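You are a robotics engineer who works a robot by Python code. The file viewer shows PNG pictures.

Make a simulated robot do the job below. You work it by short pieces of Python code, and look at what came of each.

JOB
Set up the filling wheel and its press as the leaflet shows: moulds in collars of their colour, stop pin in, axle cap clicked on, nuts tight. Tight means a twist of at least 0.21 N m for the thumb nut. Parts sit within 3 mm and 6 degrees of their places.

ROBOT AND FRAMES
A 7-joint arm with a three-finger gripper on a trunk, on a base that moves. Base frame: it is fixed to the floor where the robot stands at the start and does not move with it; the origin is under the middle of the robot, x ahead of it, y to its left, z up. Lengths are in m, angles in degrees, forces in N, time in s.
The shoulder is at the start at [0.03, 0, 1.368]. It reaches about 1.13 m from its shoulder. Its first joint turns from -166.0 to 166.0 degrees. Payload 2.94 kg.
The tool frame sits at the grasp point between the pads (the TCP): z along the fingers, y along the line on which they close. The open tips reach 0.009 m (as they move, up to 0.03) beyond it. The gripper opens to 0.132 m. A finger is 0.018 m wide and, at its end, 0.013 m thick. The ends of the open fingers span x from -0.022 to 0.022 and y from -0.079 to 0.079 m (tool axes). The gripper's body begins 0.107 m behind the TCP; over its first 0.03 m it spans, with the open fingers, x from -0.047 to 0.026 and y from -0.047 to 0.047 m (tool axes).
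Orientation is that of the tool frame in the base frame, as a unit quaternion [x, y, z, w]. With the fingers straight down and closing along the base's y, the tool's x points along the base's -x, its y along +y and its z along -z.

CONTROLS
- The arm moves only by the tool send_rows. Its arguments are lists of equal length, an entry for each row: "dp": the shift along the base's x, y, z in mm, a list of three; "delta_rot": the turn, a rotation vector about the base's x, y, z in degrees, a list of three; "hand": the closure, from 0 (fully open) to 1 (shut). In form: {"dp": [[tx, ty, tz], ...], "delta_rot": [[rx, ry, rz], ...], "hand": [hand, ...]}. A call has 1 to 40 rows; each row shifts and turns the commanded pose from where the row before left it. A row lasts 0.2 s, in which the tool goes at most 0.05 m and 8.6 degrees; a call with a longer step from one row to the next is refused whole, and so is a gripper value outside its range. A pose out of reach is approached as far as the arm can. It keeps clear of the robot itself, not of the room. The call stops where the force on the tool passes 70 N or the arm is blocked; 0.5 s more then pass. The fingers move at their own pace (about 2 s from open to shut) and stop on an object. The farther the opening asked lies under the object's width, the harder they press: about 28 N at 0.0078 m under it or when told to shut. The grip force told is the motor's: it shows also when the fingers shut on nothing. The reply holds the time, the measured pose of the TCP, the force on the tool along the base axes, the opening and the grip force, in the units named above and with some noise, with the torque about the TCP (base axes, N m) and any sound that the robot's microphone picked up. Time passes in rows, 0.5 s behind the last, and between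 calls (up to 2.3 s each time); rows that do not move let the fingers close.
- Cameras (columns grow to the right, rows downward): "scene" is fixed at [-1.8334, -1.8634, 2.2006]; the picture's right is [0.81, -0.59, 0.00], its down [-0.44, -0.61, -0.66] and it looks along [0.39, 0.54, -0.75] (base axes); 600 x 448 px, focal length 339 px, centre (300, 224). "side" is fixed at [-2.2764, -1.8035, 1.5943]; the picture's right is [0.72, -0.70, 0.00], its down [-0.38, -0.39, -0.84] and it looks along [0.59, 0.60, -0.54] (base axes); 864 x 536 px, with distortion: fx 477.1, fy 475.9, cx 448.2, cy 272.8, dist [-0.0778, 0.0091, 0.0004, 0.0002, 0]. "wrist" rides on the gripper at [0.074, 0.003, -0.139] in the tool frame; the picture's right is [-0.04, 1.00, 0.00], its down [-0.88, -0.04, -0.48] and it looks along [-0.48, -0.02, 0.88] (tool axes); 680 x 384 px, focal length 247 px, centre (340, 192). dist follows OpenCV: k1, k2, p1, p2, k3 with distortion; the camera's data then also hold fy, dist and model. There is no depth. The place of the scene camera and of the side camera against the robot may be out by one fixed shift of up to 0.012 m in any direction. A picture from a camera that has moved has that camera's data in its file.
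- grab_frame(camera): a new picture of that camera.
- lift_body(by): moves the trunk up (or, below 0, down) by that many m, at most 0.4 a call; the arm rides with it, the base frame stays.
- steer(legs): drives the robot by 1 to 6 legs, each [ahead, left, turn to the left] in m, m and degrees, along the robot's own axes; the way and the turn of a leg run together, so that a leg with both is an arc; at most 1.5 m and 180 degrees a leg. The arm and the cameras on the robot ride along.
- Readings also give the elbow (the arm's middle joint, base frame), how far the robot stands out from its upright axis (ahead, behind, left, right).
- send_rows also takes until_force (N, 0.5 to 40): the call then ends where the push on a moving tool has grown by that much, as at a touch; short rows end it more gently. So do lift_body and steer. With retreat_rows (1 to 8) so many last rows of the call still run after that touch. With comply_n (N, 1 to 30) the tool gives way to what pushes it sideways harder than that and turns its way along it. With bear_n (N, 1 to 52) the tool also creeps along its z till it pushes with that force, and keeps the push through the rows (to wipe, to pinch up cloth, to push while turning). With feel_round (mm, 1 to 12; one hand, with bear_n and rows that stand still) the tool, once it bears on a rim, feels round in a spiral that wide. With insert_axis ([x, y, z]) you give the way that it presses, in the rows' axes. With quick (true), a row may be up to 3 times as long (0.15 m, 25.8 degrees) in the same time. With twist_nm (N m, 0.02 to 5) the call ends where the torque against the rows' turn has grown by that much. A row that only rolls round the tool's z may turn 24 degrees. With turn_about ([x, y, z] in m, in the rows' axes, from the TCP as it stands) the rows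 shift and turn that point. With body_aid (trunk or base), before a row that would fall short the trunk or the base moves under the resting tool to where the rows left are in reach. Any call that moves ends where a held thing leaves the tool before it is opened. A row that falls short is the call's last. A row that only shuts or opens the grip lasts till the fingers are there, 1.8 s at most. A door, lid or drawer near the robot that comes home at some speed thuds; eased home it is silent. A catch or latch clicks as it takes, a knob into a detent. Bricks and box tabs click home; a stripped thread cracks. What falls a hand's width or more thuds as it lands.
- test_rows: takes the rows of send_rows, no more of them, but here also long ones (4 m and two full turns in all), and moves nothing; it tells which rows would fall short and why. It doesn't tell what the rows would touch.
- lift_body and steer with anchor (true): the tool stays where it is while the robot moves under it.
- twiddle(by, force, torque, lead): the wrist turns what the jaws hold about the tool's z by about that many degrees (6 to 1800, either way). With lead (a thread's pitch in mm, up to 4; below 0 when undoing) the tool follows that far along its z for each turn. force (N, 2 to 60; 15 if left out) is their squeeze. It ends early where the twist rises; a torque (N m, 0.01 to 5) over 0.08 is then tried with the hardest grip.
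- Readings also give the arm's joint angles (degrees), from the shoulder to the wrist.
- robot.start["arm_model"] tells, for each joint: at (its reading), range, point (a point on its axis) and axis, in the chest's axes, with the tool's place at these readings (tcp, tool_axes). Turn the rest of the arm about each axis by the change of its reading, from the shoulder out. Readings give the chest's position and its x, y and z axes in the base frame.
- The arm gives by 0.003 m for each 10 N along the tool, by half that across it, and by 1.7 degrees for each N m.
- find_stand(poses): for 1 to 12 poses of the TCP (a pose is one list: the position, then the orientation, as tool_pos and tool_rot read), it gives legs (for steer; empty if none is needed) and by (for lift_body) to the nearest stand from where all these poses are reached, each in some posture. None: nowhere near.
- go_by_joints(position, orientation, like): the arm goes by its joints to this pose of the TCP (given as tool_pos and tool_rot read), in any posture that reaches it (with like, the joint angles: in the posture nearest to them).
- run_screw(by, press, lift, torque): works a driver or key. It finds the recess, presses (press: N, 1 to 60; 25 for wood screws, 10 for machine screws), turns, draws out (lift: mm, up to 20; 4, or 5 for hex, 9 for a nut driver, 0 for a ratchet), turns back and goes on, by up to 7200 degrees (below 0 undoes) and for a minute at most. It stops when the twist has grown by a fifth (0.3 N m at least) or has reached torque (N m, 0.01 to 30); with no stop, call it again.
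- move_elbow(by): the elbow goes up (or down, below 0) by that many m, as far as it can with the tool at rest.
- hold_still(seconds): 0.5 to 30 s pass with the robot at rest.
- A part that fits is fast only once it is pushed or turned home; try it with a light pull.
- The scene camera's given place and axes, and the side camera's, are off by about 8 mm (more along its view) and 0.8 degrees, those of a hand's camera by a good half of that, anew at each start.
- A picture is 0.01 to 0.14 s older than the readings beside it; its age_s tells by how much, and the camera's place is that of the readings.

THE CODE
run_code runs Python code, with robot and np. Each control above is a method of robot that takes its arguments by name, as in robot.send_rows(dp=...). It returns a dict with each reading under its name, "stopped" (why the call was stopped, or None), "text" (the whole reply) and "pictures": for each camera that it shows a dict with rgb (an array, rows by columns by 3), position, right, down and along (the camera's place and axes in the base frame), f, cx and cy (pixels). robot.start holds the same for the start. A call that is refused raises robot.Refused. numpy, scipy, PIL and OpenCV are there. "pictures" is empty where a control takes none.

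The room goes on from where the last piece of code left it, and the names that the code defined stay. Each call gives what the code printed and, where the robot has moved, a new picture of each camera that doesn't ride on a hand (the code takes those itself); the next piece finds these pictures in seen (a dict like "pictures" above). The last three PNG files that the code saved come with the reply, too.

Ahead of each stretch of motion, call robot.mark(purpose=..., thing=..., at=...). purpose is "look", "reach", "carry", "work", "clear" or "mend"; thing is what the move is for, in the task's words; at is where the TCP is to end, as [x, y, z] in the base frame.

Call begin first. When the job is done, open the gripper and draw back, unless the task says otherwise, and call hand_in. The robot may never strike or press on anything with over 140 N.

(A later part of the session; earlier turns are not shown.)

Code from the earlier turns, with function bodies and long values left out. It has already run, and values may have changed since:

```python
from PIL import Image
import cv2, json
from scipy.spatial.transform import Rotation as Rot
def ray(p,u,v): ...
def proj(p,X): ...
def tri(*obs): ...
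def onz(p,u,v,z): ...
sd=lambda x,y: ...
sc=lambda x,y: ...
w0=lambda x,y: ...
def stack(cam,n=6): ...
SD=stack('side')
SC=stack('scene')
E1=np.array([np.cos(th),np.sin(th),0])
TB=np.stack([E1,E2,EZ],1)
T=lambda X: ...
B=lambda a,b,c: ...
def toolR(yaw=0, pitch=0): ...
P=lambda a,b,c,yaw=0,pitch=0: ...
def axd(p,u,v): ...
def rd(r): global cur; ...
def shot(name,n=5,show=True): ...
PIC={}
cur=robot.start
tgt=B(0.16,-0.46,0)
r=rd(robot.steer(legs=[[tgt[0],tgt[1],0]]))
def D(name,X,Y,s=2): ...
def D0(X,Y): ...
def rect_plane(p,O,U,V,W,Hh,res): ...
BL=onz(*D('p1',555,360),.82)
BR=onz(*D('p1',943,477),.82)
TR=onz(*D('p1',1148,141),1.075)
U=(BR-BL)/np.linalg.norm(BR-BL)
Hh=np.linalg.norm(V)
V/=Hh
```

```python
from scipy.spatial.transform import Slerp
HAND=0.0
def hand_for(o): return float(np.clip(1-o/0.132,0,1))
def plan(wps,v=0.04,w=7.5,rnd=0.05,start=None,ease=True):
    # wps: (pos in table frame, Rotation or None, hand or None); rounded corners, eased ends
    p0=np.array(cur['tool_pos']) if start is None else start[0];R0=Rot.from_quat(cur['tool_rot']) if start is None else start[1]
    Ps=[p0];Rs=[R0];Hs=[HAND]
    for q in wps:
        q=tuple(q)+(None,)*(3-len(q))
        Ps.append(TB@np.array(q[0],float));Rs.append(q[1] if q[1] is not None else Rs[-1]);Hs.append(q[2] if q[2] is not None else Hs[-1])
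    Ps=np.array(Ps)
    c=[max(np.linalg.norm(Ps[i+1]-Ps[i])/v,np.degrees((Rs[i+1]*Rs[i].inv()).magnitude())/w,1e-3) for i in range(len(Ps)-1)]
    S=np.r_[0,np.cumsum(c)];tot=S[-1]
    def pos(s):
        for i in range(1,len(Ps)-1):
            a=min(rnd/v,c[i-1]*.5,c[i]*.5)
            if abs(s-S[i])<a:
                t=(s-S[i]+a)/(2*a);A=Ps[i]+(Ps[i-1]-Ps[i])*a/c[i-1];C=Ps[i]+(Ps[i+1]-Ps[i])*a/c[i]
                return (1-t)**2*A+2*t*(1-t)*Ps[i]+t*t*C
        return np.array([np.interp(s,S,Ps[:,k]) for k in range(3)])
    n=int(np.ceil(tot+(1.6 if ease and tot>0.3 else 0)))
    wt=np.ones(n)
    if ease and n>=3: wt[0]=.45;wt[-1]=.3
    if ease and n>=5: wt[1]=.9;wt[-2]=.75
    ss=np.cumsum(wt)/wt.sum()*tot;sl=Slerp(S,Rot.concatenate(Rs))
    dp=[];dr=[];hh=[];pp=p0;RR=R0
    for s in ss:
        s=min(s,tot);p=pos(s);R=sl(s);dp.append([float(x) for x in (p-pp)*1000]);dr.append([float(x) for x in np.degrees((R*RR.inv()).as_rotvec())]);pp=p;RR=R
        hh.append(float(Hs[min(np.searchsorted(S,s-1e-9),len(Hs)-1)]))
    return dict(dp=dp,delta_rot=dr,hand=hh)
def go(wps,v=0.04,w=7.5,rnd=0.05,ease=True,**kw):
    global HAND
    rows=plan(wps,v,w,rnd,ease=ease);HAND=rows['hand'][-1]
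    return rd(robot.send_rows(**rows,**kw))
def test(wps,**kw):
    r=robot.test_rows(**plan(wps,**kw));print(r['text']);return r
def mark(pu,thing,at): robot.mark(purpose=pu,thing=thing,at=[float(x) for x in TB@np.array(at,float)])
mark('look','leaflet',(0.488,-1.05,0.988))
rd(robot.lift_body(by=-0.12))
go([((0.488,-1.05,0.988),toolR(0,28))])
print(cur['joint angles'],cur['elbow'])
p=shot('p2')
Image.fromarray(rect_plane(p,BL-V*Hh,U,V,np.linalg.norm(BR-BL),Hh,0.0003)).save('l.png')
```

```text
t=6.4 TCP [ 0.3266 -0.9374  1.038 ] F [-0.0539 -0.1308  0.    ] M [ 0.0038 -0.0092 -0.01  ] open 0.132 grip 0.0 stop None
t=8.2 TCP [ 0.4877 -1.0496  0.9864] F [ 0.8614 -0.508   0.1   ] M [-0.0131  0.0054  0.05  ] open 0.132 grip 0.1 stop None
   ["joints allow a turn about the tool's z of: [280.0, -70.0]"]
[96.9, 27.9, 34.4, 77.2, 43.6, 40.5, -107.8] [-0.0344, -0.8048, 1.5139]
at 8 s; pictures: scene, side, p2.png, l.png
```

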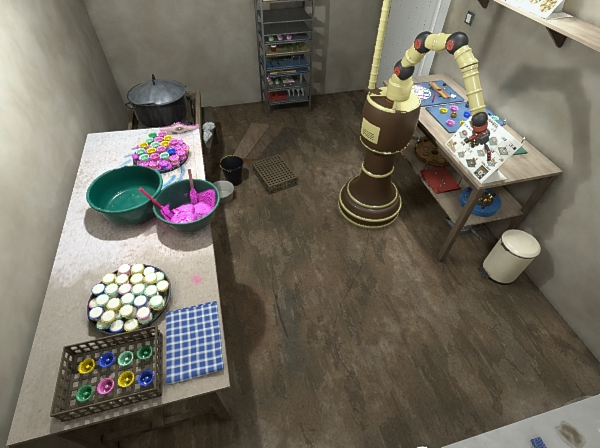

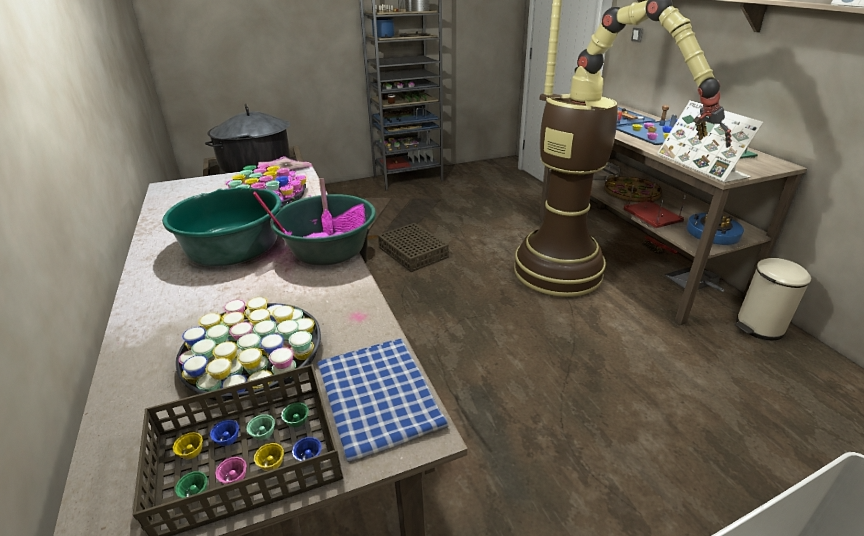

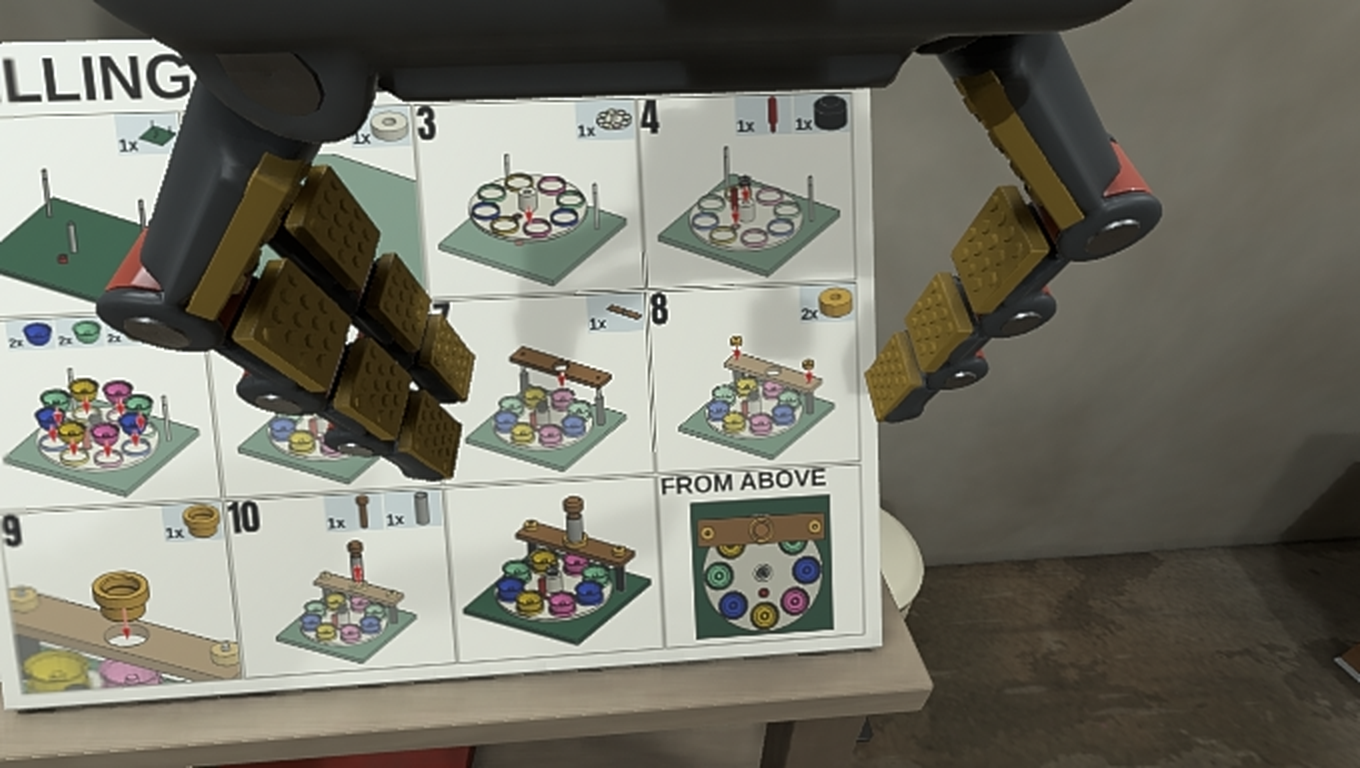

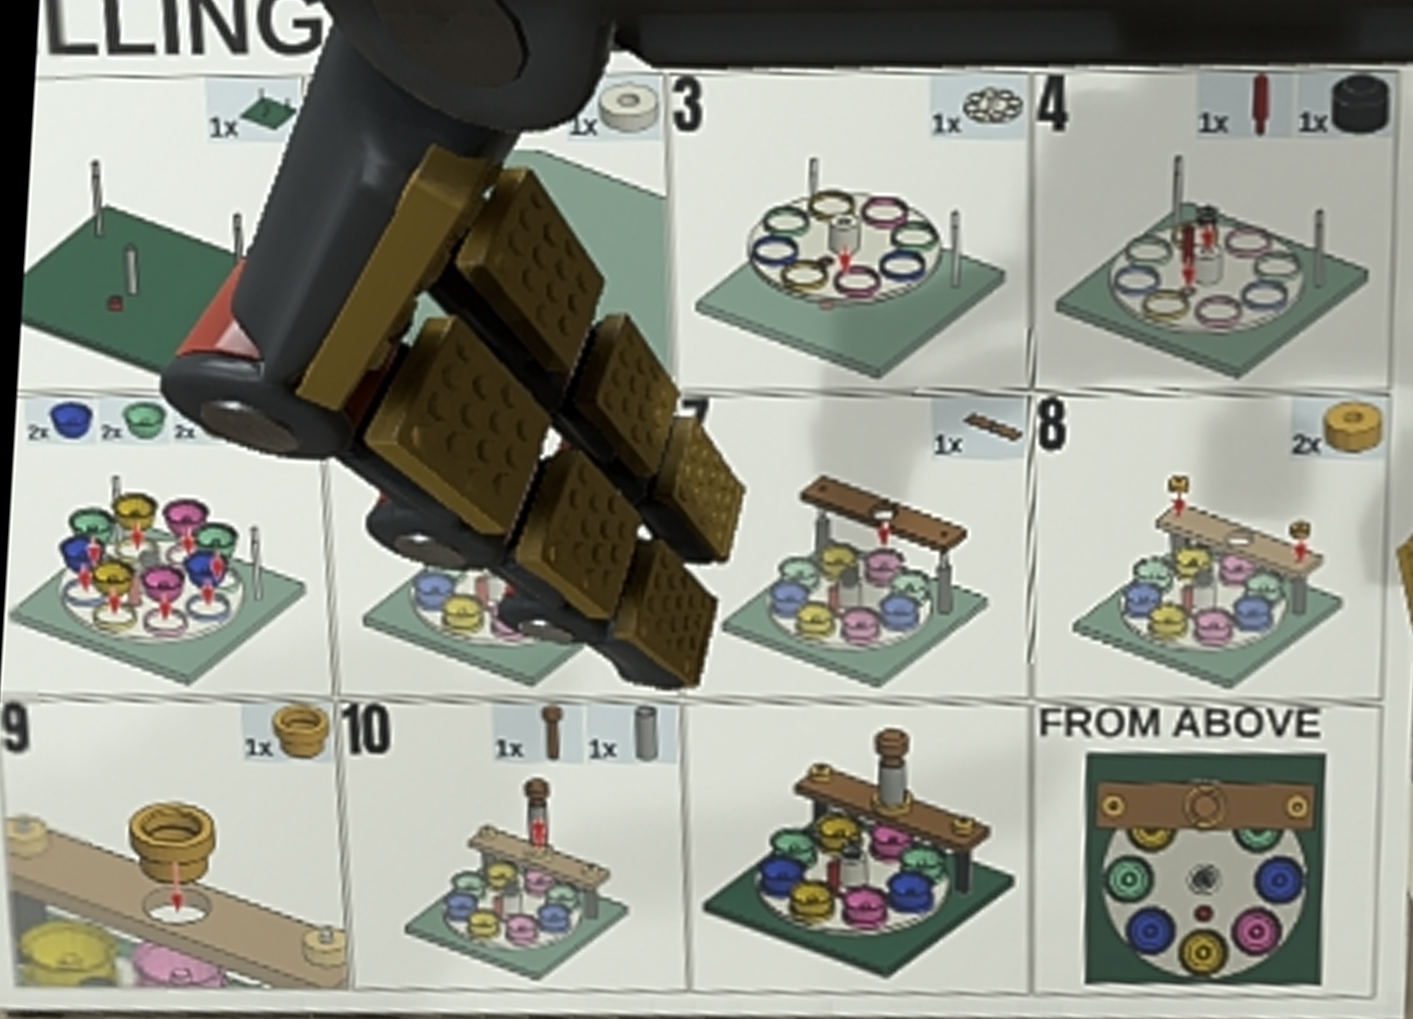

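```python
p=stack('wrist',16);im=p['rgb'][::-1,::-1]
def crop(im,x0,y0,x1,y1,s): return np.array(Image.fromarray(im[y0:y1,x0:x1]).resize(((x1-x0)*s,(y1-y0)*s),Image.LANCZOS))
Image.fromarray(crop(im,205,42,435,145,6)).save('a.png')
Image.fromarray(crop(im,220,140,440,328,6)).save('b.png')
Image.fromarray(crop(im,0,240,230,350,6)).save('c.png')
```

```text
at 8 s; pictures: a.png, b.png, c.png
```

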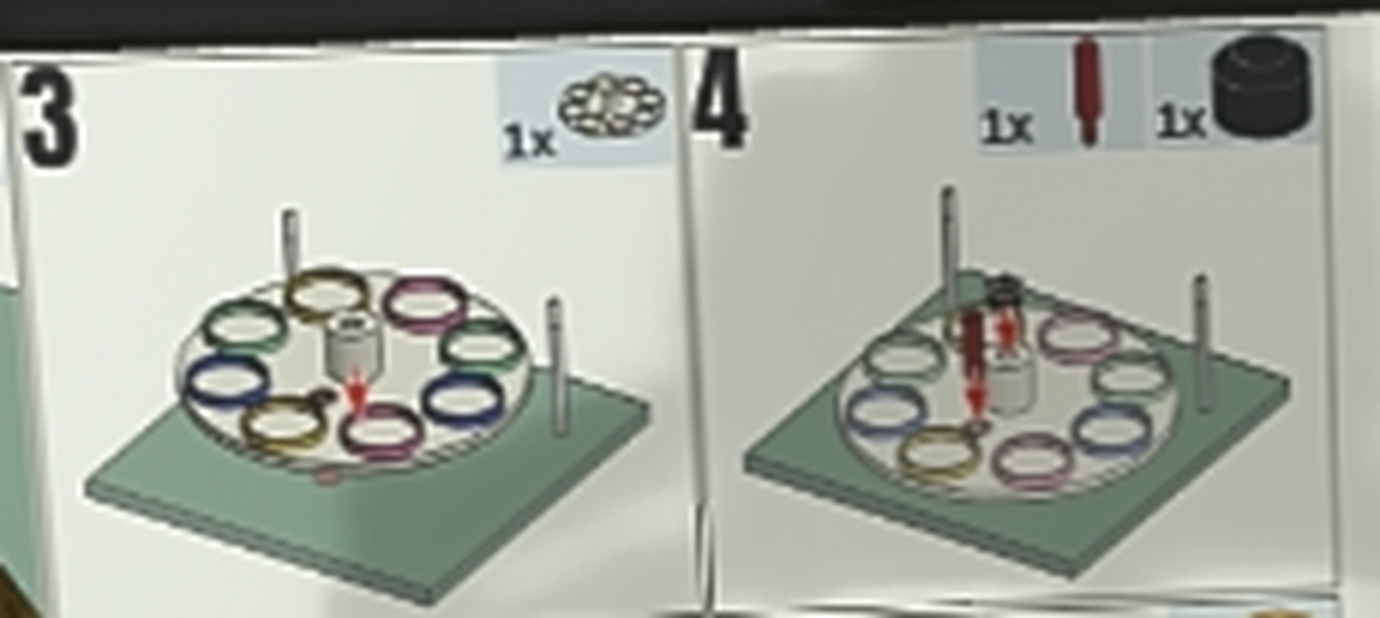

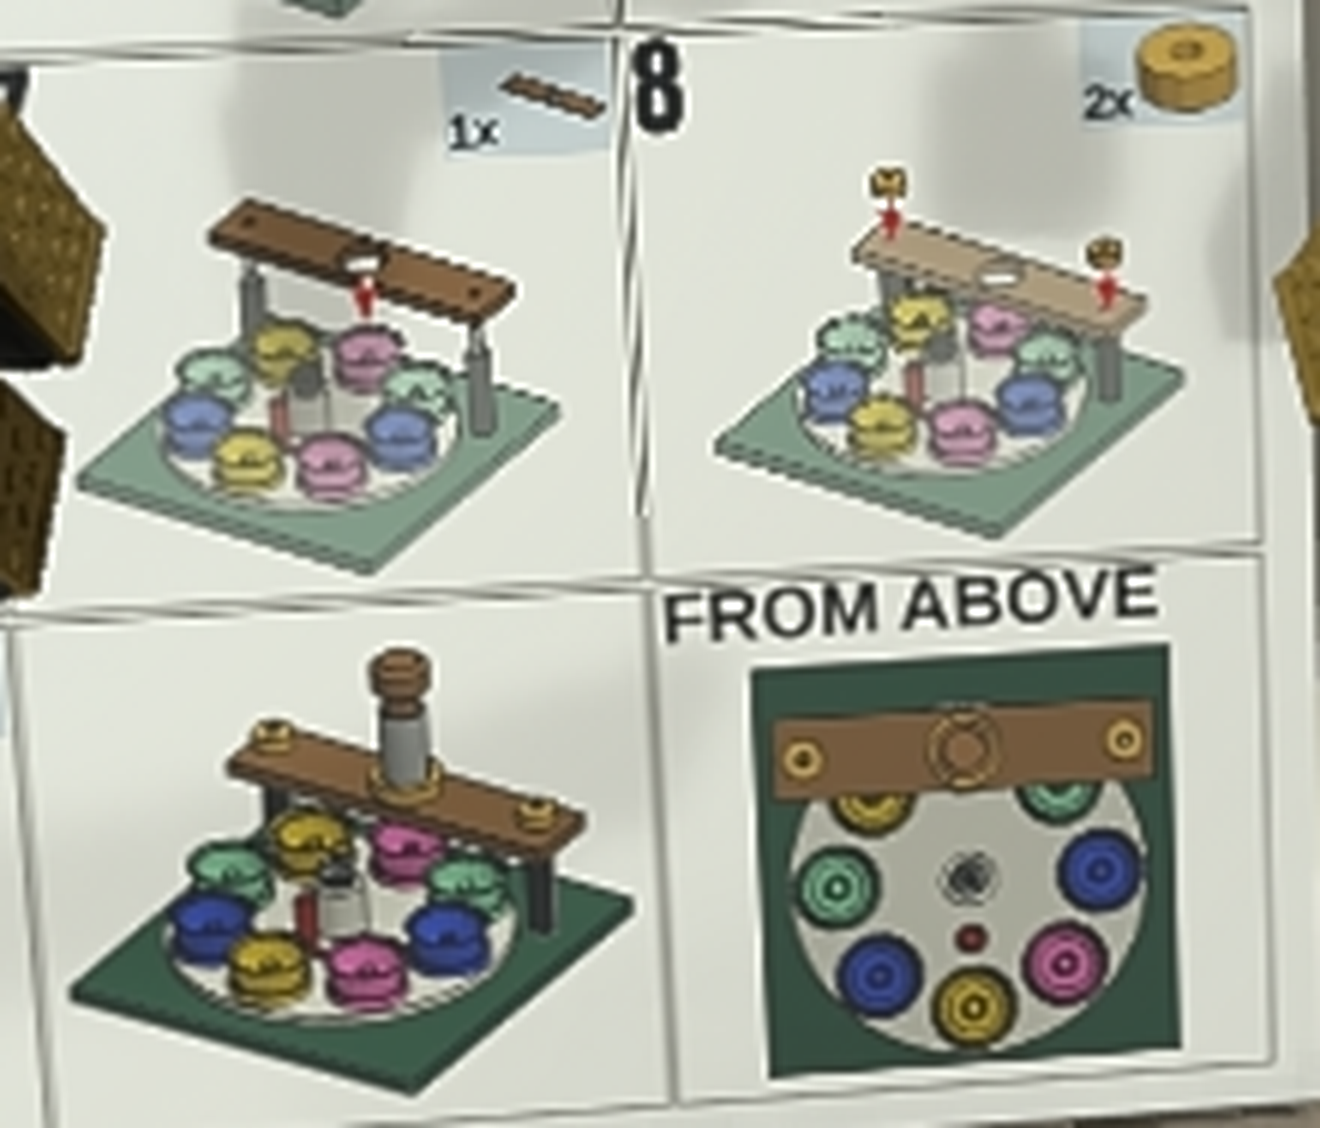

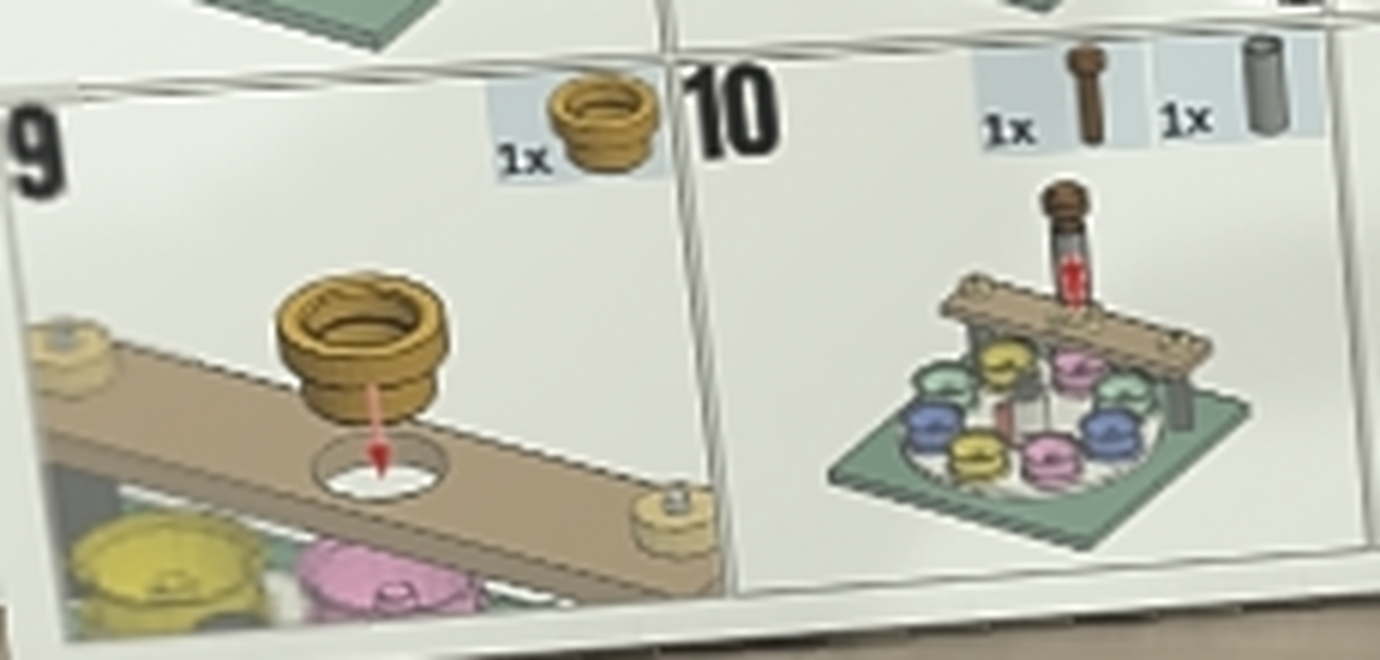

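```python
def one1(p,u,v,e1):
    o,d=ray(p,u,v);t=(e1-o@E1)/(d@E1);return T(o+t*d)
print('bracket tips',T(tri((SD,757,31),(SC,559,47))[0]),T(tri((SD,654,18),(SC,485,8))[0]))
print('shelf edge',one1(SD,740,3,.85),one1(SD,860,9,.85),one1(SC,600,52,.85),one1(SC,500,4,.85))
print('wall foot',T(onz(SD,830,372,0)),T(onz(SC,590,350,0)))
wps=[((0.54,-1.01,1.12),toolR(0,15)),((0.68,-0.91,1.16),toolR(0,5)),((0.80,-0.84,1.07),toolR(0,0))]
test(wps)
```

```text
bracket tips [ 0.9943 -0.7241  1.3966] [0.9949 0.0211 1.3916]
shelf edge [ 0.85   -0.6847  1.5233] [ 0.85   -1.2576  1.5452] [ 0.85   -1.09    1.5171] [ 0.85   -0.3008  1.5077]
wall foot [ 0.9099 -1.7404  0.    ] [ 1.0611 -2.0428  0.    ]
every row is in reach
at 8 s; pictures: scene, side
```

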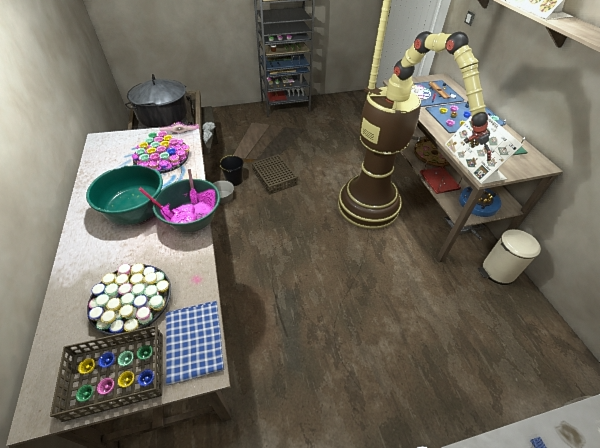

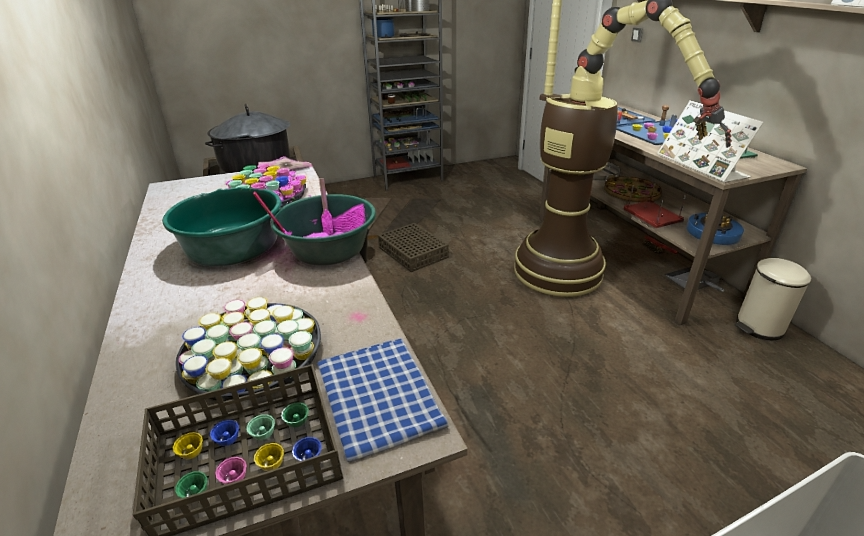

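```python
mark('look','green base with axle and posts',(0.80,-0.84,1.05))
go([((0.54,-1.01,1.12),toolR(0,15)),((0.69,-0.91,1.16),toolR(0,5)),((0.80,-0.84,1.05),toolR(0,0))])
print(cur['joint angles'],T(cur['elbow']),cur['trunk travel left (down, up)'])
p=shot('p3',8)
```

```text
t=12.4 TCP [ 0.8011 -0.84    1.0532] F [ 0.1308 -0.0539 -0.4   ] M [0.0054 0.0131 0.04  ] open 0.132 grip 0.0 stop None
   ["joints allow a turn about the tool's z of: [200.0, -140.0]"]
[55.9, 38.2, 19.3, 64.5, 0.5, 57.7, -33.3] [ 0.4813 -0.636   1.5072] [-0.311, 0.229]
at 12 s; pictures: scene, side, p3.png
```

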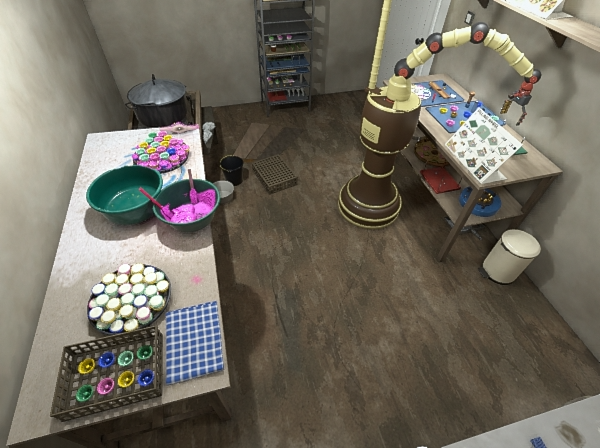

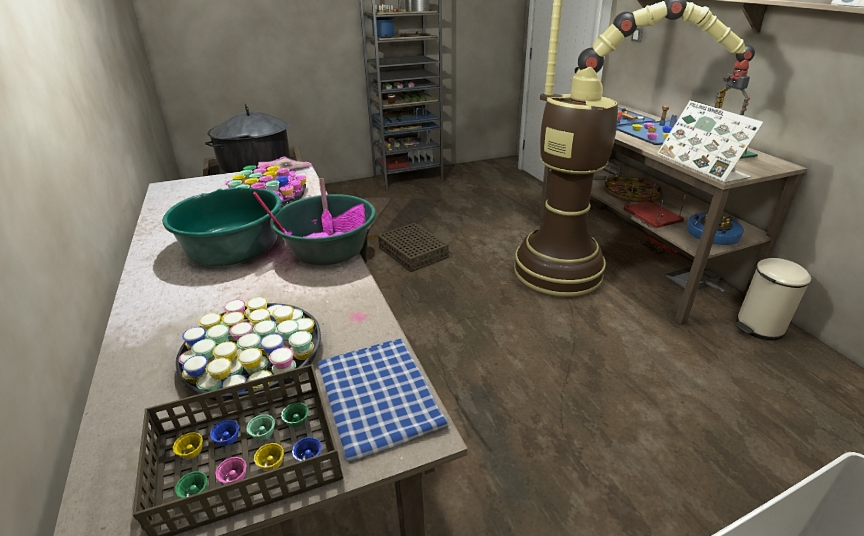

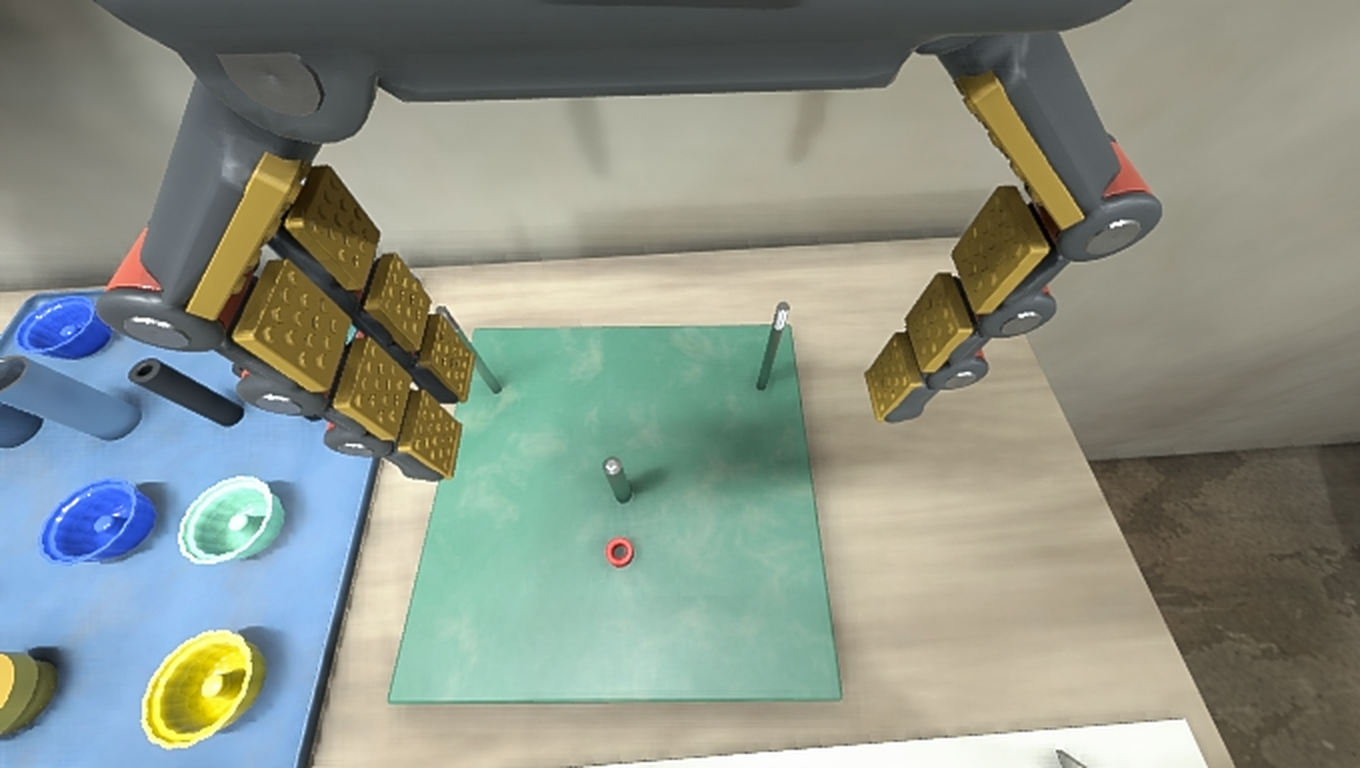

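```python
a=np.array([np.r_[q['position'],q['along'],q['right']] for q in [robot.grab_frame(camera='wrist')['pictures']['wrist'] for _ in range(5)]]);print(a.std(0))
mark('reach','spacer',(0.76,-0.53,1.05))
go([((0.76,-0.53,1.05),toolR(10,0))])
shot('p4',8)
mark('reach','spacer',(0.77,-0.2,1.03))
go([((0.77,-0.2,1.03),toolR(55,0))])
shot('p5',8);print(cur['joint angles'])
```

```text
[0. 0. 0. 0. 0. 0. 0. 0. 0.]
t=14.8 TCP [ 0.76   -0.5304  1.0497] F [ 0.3923 -0.1617 -0.8   ] M [-0.0246  0.0331  0.01  ] open 0.132 grip 0.1 stop None
   ["joints allow a turn about the tool's z of: [190.0, -150.0]"]
t=17.8 TCP [ 0.7701 -0.1962  1.0306] F [-0.0459  0.6308  0.1   ] M [ 0.0054  0.0131 -0.02  ] open 0.132 grip 0.1 stop None
   ["joints allow a turn about the tool's z of: [200.0, -140.0]"]
[-0.2, 24.9, 27.6, 80.9, -0.2, 46.3, -31.4]
at 18 s; pictures: scene, side, p4.png, p5.png
```

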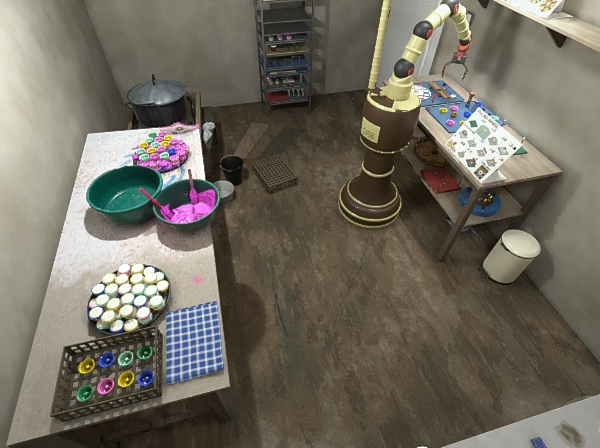

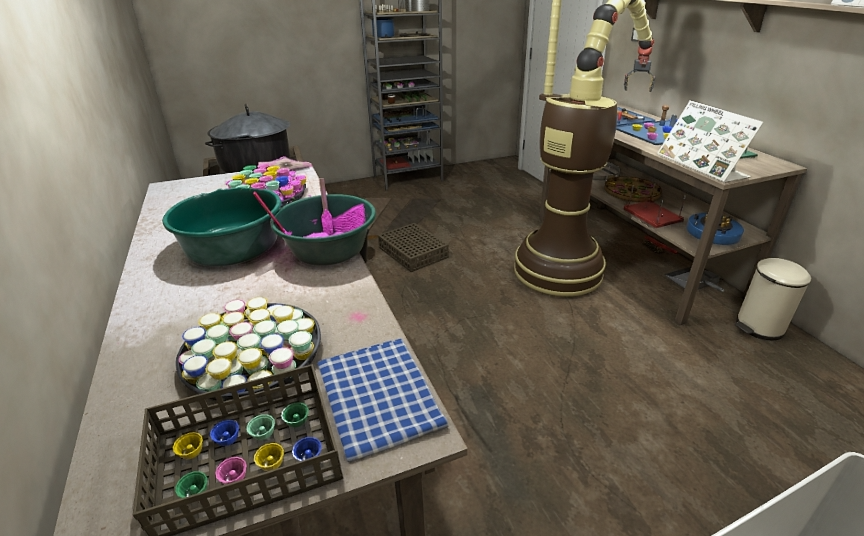

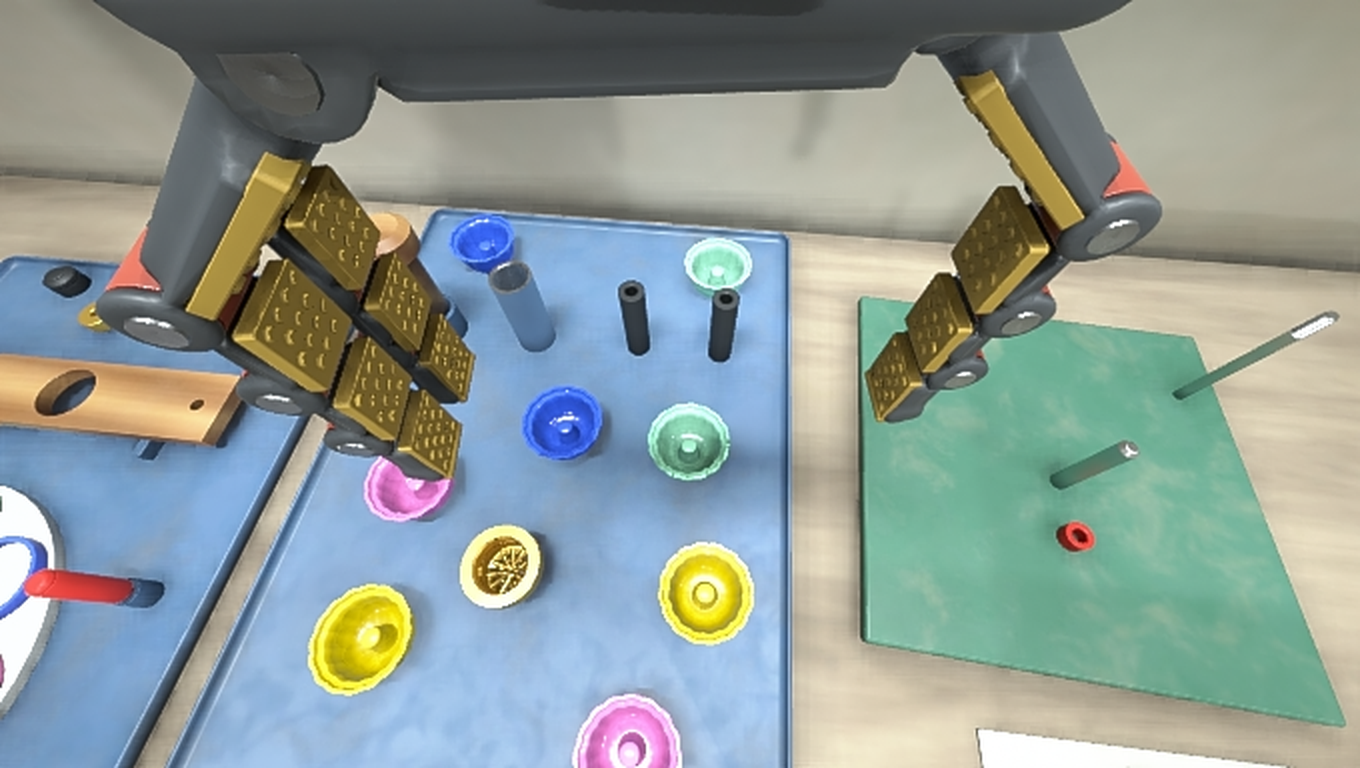

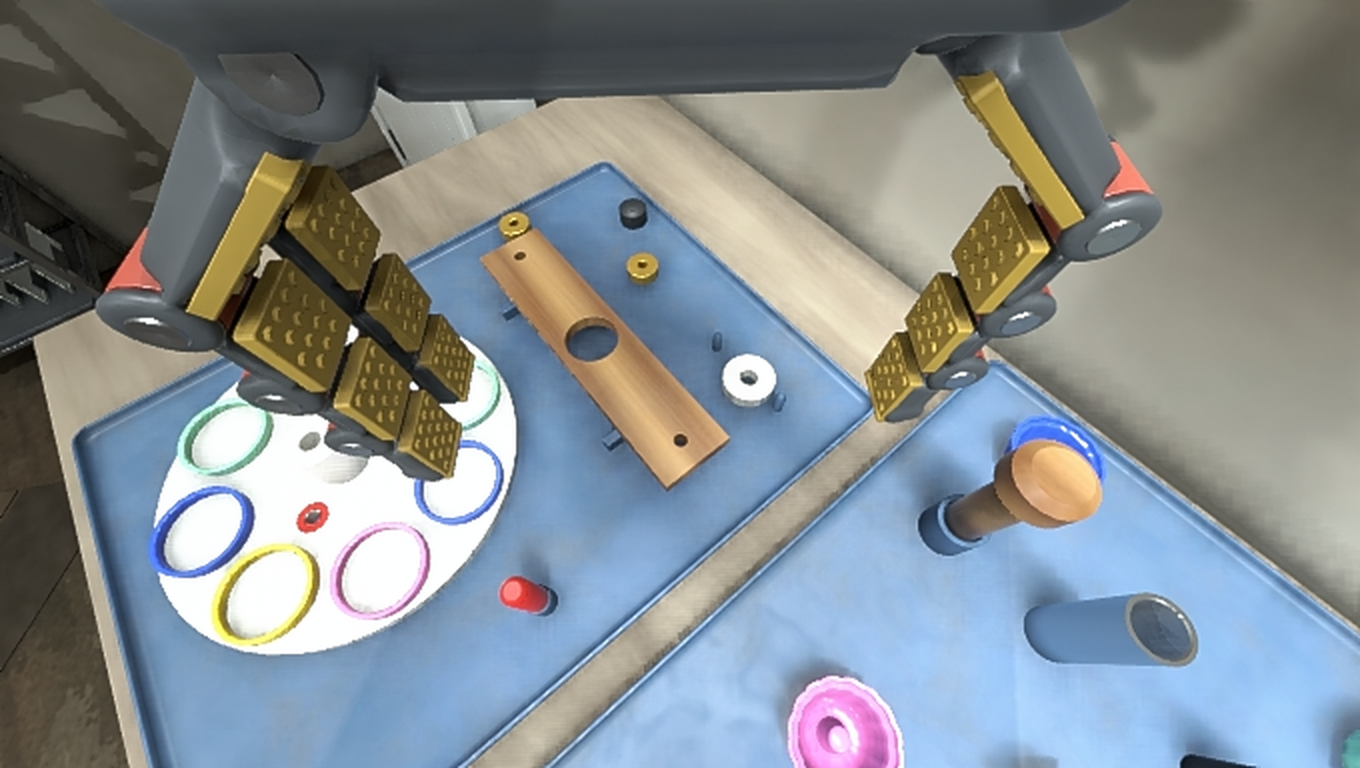

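```python
from scipy.optimize import least_squares
p=PIC['p4'];Rt=Rot.from_quat(p['tq']).as_matrix()
def camR(p): 
    M=np.stack([p['right'],p['down'],p['along']],1);u,s,vt=np.linalg.svd(M);return u@vt
for n,p in PIC.items():
    Rt=Rot.from_quat(p['tq']).as_matrix();print(n,Rt.T@(p['position']-p['tp']),Rot.from_matrix(Rt.T@camR(p)).as_rotvec())
C_T=np.mean([Rot.from_quat(p['tq']).as_matrix().T@(p['position']-p['tp']) for p in PIC.values()],0)
C_R=Rot.concatenate([Rot.from_matrix(Rot.from_quat(p['tq']).as_matrix().T@camR(p)) for p in PIC.values()]).mean().as_matrix()
print(C_T,C_R)
CAL=np.zeros(8)  # dt (tool, m), drot (cam, rad), df, k1
def cam(name,cal=None,dx=None):
    cal=CAL if cal is None else cal;p=PIC[name];R=camR(p);Rt=R@C_R.T
    o=p['position']+Rt@cal[:3];R=R@Rot.from_rotvec(cal[3:6]).as_matrix()
    o=TB.T@o;R=TB.T@R
    if dx is not None: o=o+dx[:3];R=Rot.from_rotvec(dx[3:]).as_matrix()@R
    return o,R,p['f']*(1+cal[6]),cal[7]
def pj(c,X):  # table frame -> display coords (turned 180, x2)
    o,R,f,k=c;d=(np.asarray(X,float)-o)@R;x=d[...,:2]/d[...,2:3];x=x*(1+k*(x*x).sum(-1,keepdims=True))
    return np.array([680,384])-2*f*x
def rayd(c,X,Y):
    o,R,f,k=c;x=(np.array([680,384])-np.array([X,Y]))/(2*f);x0=x.copy()
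    for _ in range(4): x=x0/(1+k*x@x)
    d=R@np.r_[x,1];return o,d/np.linalg.norm(d)
def Z(name,X,Y,z):
    o,d=rayd(cam(name),X,Y);return o+d*(z-o[2])/d[2]
def TRI(obs):
    A=np.zeros((3,3));b=np.zeros(3)
    for n,(X,Y) in obs.items():
        o,d=rayd(cam(n),X,Y);M=np.eye(3)-np.outer(d,d);A+=M;b+=M@o
    return np.linalg.solve(A,b)
def zoom(items,s=8,h=40,cols=4,fn='z.png',marks=None):
    tiles=[]
    for n,X,Y in items:
        im=PIC[n]['rgb'][::-1,::-1];M=np.array([[s,0,(h-X/2)*s+s/2-.5],[0,s,(h-Y/2)*s+s/2-.5]],float)
        t=cv2.warpAffine(im,M,(2*h*s,2*h*s),flags=cv2.INTER_CUBIC).copy()
        for q in (marks or {}).get(n,[]):
            for a in np.atleast_2d(q): cv2.circle(t,(int(round(((a[0]-X)/2+h)*s-.5)),int(round(((a[1]-Y)/2+h)*s-.5))),1,(255,0,0) if len(np.atleast_2d(q))>1 else (0,255,0),-1)
        cv2.putText(t,'%s %d,%d'%(n,X,Y),(4,14),0,.5,(255,255,0),1);tiles.append(t)
    while len(tiles)%cols: tiles.append(0*tiles[0])
    Image.fromarray(np.vstack([np.hstack(tiles[i:i+cols]) for i in range(0,len(tiles),cols)])).save(fn)
OBS=dict(sock={'p3':(619.5,551.5),'p4':(1078,535.5)},axle={'p3':(613,465),'p4':(1129,449)},postR={'p3':(783,308),'p4':(1332,317)},
 cNL={'p3':(389,701),'p4':(864,636)},cNR={'p3':(842,698),'p4':(1345,722)},cFR={'p3':(790,325),'p4':(1194,337)},cFL={'p3':(475,329),'p4':(861,298)},
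 slB={'p3':(146,371),'p4':(726,299)},spring={'p4':(510,276),'p5':(1162,629)},bh={'p4':(66,392),'p5':(590,339)},bh2={'p4':(196,405),'p5':(680,440)},cap={'p4':(62,277),'p5':(633,208)},
 pin={'p4':(37,584),'p5':(513,589)},bcorner={'p4':(207,443),'p5':(668,489)},red={'p5':(313,516),'p1':(157,155),'p0':(1360-868,768-609)},
 mint={'p3':(228,519),'p4':(689,441),'p1':(539,118),'p0':(1360-488,768-647)},blue={'p3':(97,521),'p4':(562,423)},yel2={'p3':(199,688),'p4':(706,593),'p1':(517,163),'p0':(1360-484,768-597)})
def BA(OBS,free=(0,1,2,3,4,5)):
    global CAL
    names=sorted({n for o in OBS.values() for n in o});keys=list(OBS)
    X0=np.array([TRI(OBS[k]) for k in keys]);sig=np.array([.004]*3+[.008]*3+[.01,.02]);free=list(free)
    def un(x):
        cal=np.zeros(8);cal[free]=x[:len(free)]*sig[free];dx=x[len(free):len(free)+6*len(names)].reshape(-1,6)*np.array([.0003]*3+[.0007]*3);return cal,dx,X0+x[len(free)+6*len(names):].reshape(-1,3)*.001
    def f(x):
        cal,dx,X=un(x);cs={n:cam(n,cal,dx[i]) for i,n in enumerate(names)}
        return np.r_[np.concatenate([(pj(cs[n],X[i])-np.array(q))/1.0 for i,k in enumerate(keys) for n,q in OBS[k].items()]),x[:len(free)+6*len(names)]]
    s=least_squares(f,np.zeros(len(free)+6*len(names)+3*len(keys)),loss='soft_l1');cal,dx,X=un(s.x);CAL=cal
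    cov=np.linalg.inv(s.jac.T@s.jac);print('cal',cal,'sd',np.sqrt(np.diag(cov))[:len(free)]*sig[free]);j=0
    for i,k in enumerate(keys):
        m=2*len(OBS[k]);print(k,X[i],s.fun[j:j+m].round(1));j+=m
    return dict(zip(keys,X))
PT=BA(OBS)
zoom([('p5',748,378),('p5',640,240),('p5',520,590),('p5',320,480),('p3',619,510),('p4',1100,490),('p4',502,566),('p4',690,320)],s=5,h=35)
```

```text
p0 [ 0.0736  0.0044 -0.14  ] [-0.3816 -0.4005  1.5775]
p1 [ 0.0752  0.0042 -0.139 ] [-0.3818 -0.3981  1.5752]
p2 [ 0.073   0.0047 -0.1395] [-0.3815 -0.3997  1.5788]
p3 [ 0.0741  0.0043 -0.1404] [-0.381  -0.3982  1.5796]
p4 [ 0.0741  0.0047 -0.1406] [-0.3805 -0.4002  1.5753]
p5 [ 0.0743  0.004  -0.1386] [-0.3831 -0.3963  1.5768]
[ 0.0741  0.0044 -0.1397] [[-0.0427 -0.8792 -0.4746]
 [ 0.9991 -0.0374 -0.0206]
 [ 0.0004 -0.475   0.88  ]]
cal [-0.0008  0.0004  0.0001 -0.0039  0.0014 -0.003   0.      0.    ] sd [0.0021 0.0021 0.004  0.0021 0.0018 0.0018]
sock [ 0.791  -0.7961  0.8474] [-0.  -0.1  0.   0.1]
axle [ 0.8319 -0.7977  0.904 ] [-0.  -0.1  0.   0.1]
postR [ 0.9149 -0.9063  0.9466] [-0.1 -0.7  0.   0.7]
cNL [ 0.711  -0.6543  0.8335] [-0.1 -0.9  0.   1. ]
cNR [ 0.7021 -0.9314  0.8389] [-0.1 -0.8  0.   0.8]
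cFR [ 0.9767 -0.9399  0.8408] [-0.1 -0.7  0.   0.7]
cFL [ 0.9874 -0.6635  0.8353] [ 0.   0.1 -0.  -0.1]
slB [ 0.8785 -0.5409  0.9545] [ 0.1  2.1 -0.  -5.1]
spring [ 0.9099 -0.3835  0.9108] [-0.   0.1  0.  -0. ]
bh [ 0.7996 -0.0422  0.8494] [-0.2  1.4  1.1 -0.5]
bh2 [ 0.8024 -0.1518  0.8524] [-0.   0.1  0.1 -0.1]
cap [0.9144 0.068  0.8362] [ 0.  -0.1 -0.   0. ]
pin [ 0.6732 -0.1783  0.8945] [ 0.1 -0.4 -0.4  0.1]
bcorner [ 0.776  -0.1731  0.8476] [-0.   0.1  0.  -0. ]
red [ 0.5778 -0.0401  0.8349] [-0.1 -0.   0.1 -0.5 -0.   0.5]
mint [ 0.8224 -0.5275  0.8525] [ 0.1 -0.1  0.6  0.2 -0.7 -0.6 -1.3  0.1]
blue [ 0.8269 -0.4292  0.8454] [-0.1 -0.4  0.   0.4]
yel2 [ 0.722  -0.5504  0.8526] [-0.   0.6  0.3 -0.6  0.5  1.2 -1.1 -2.7]
at 18 s; pictures: z.png
```

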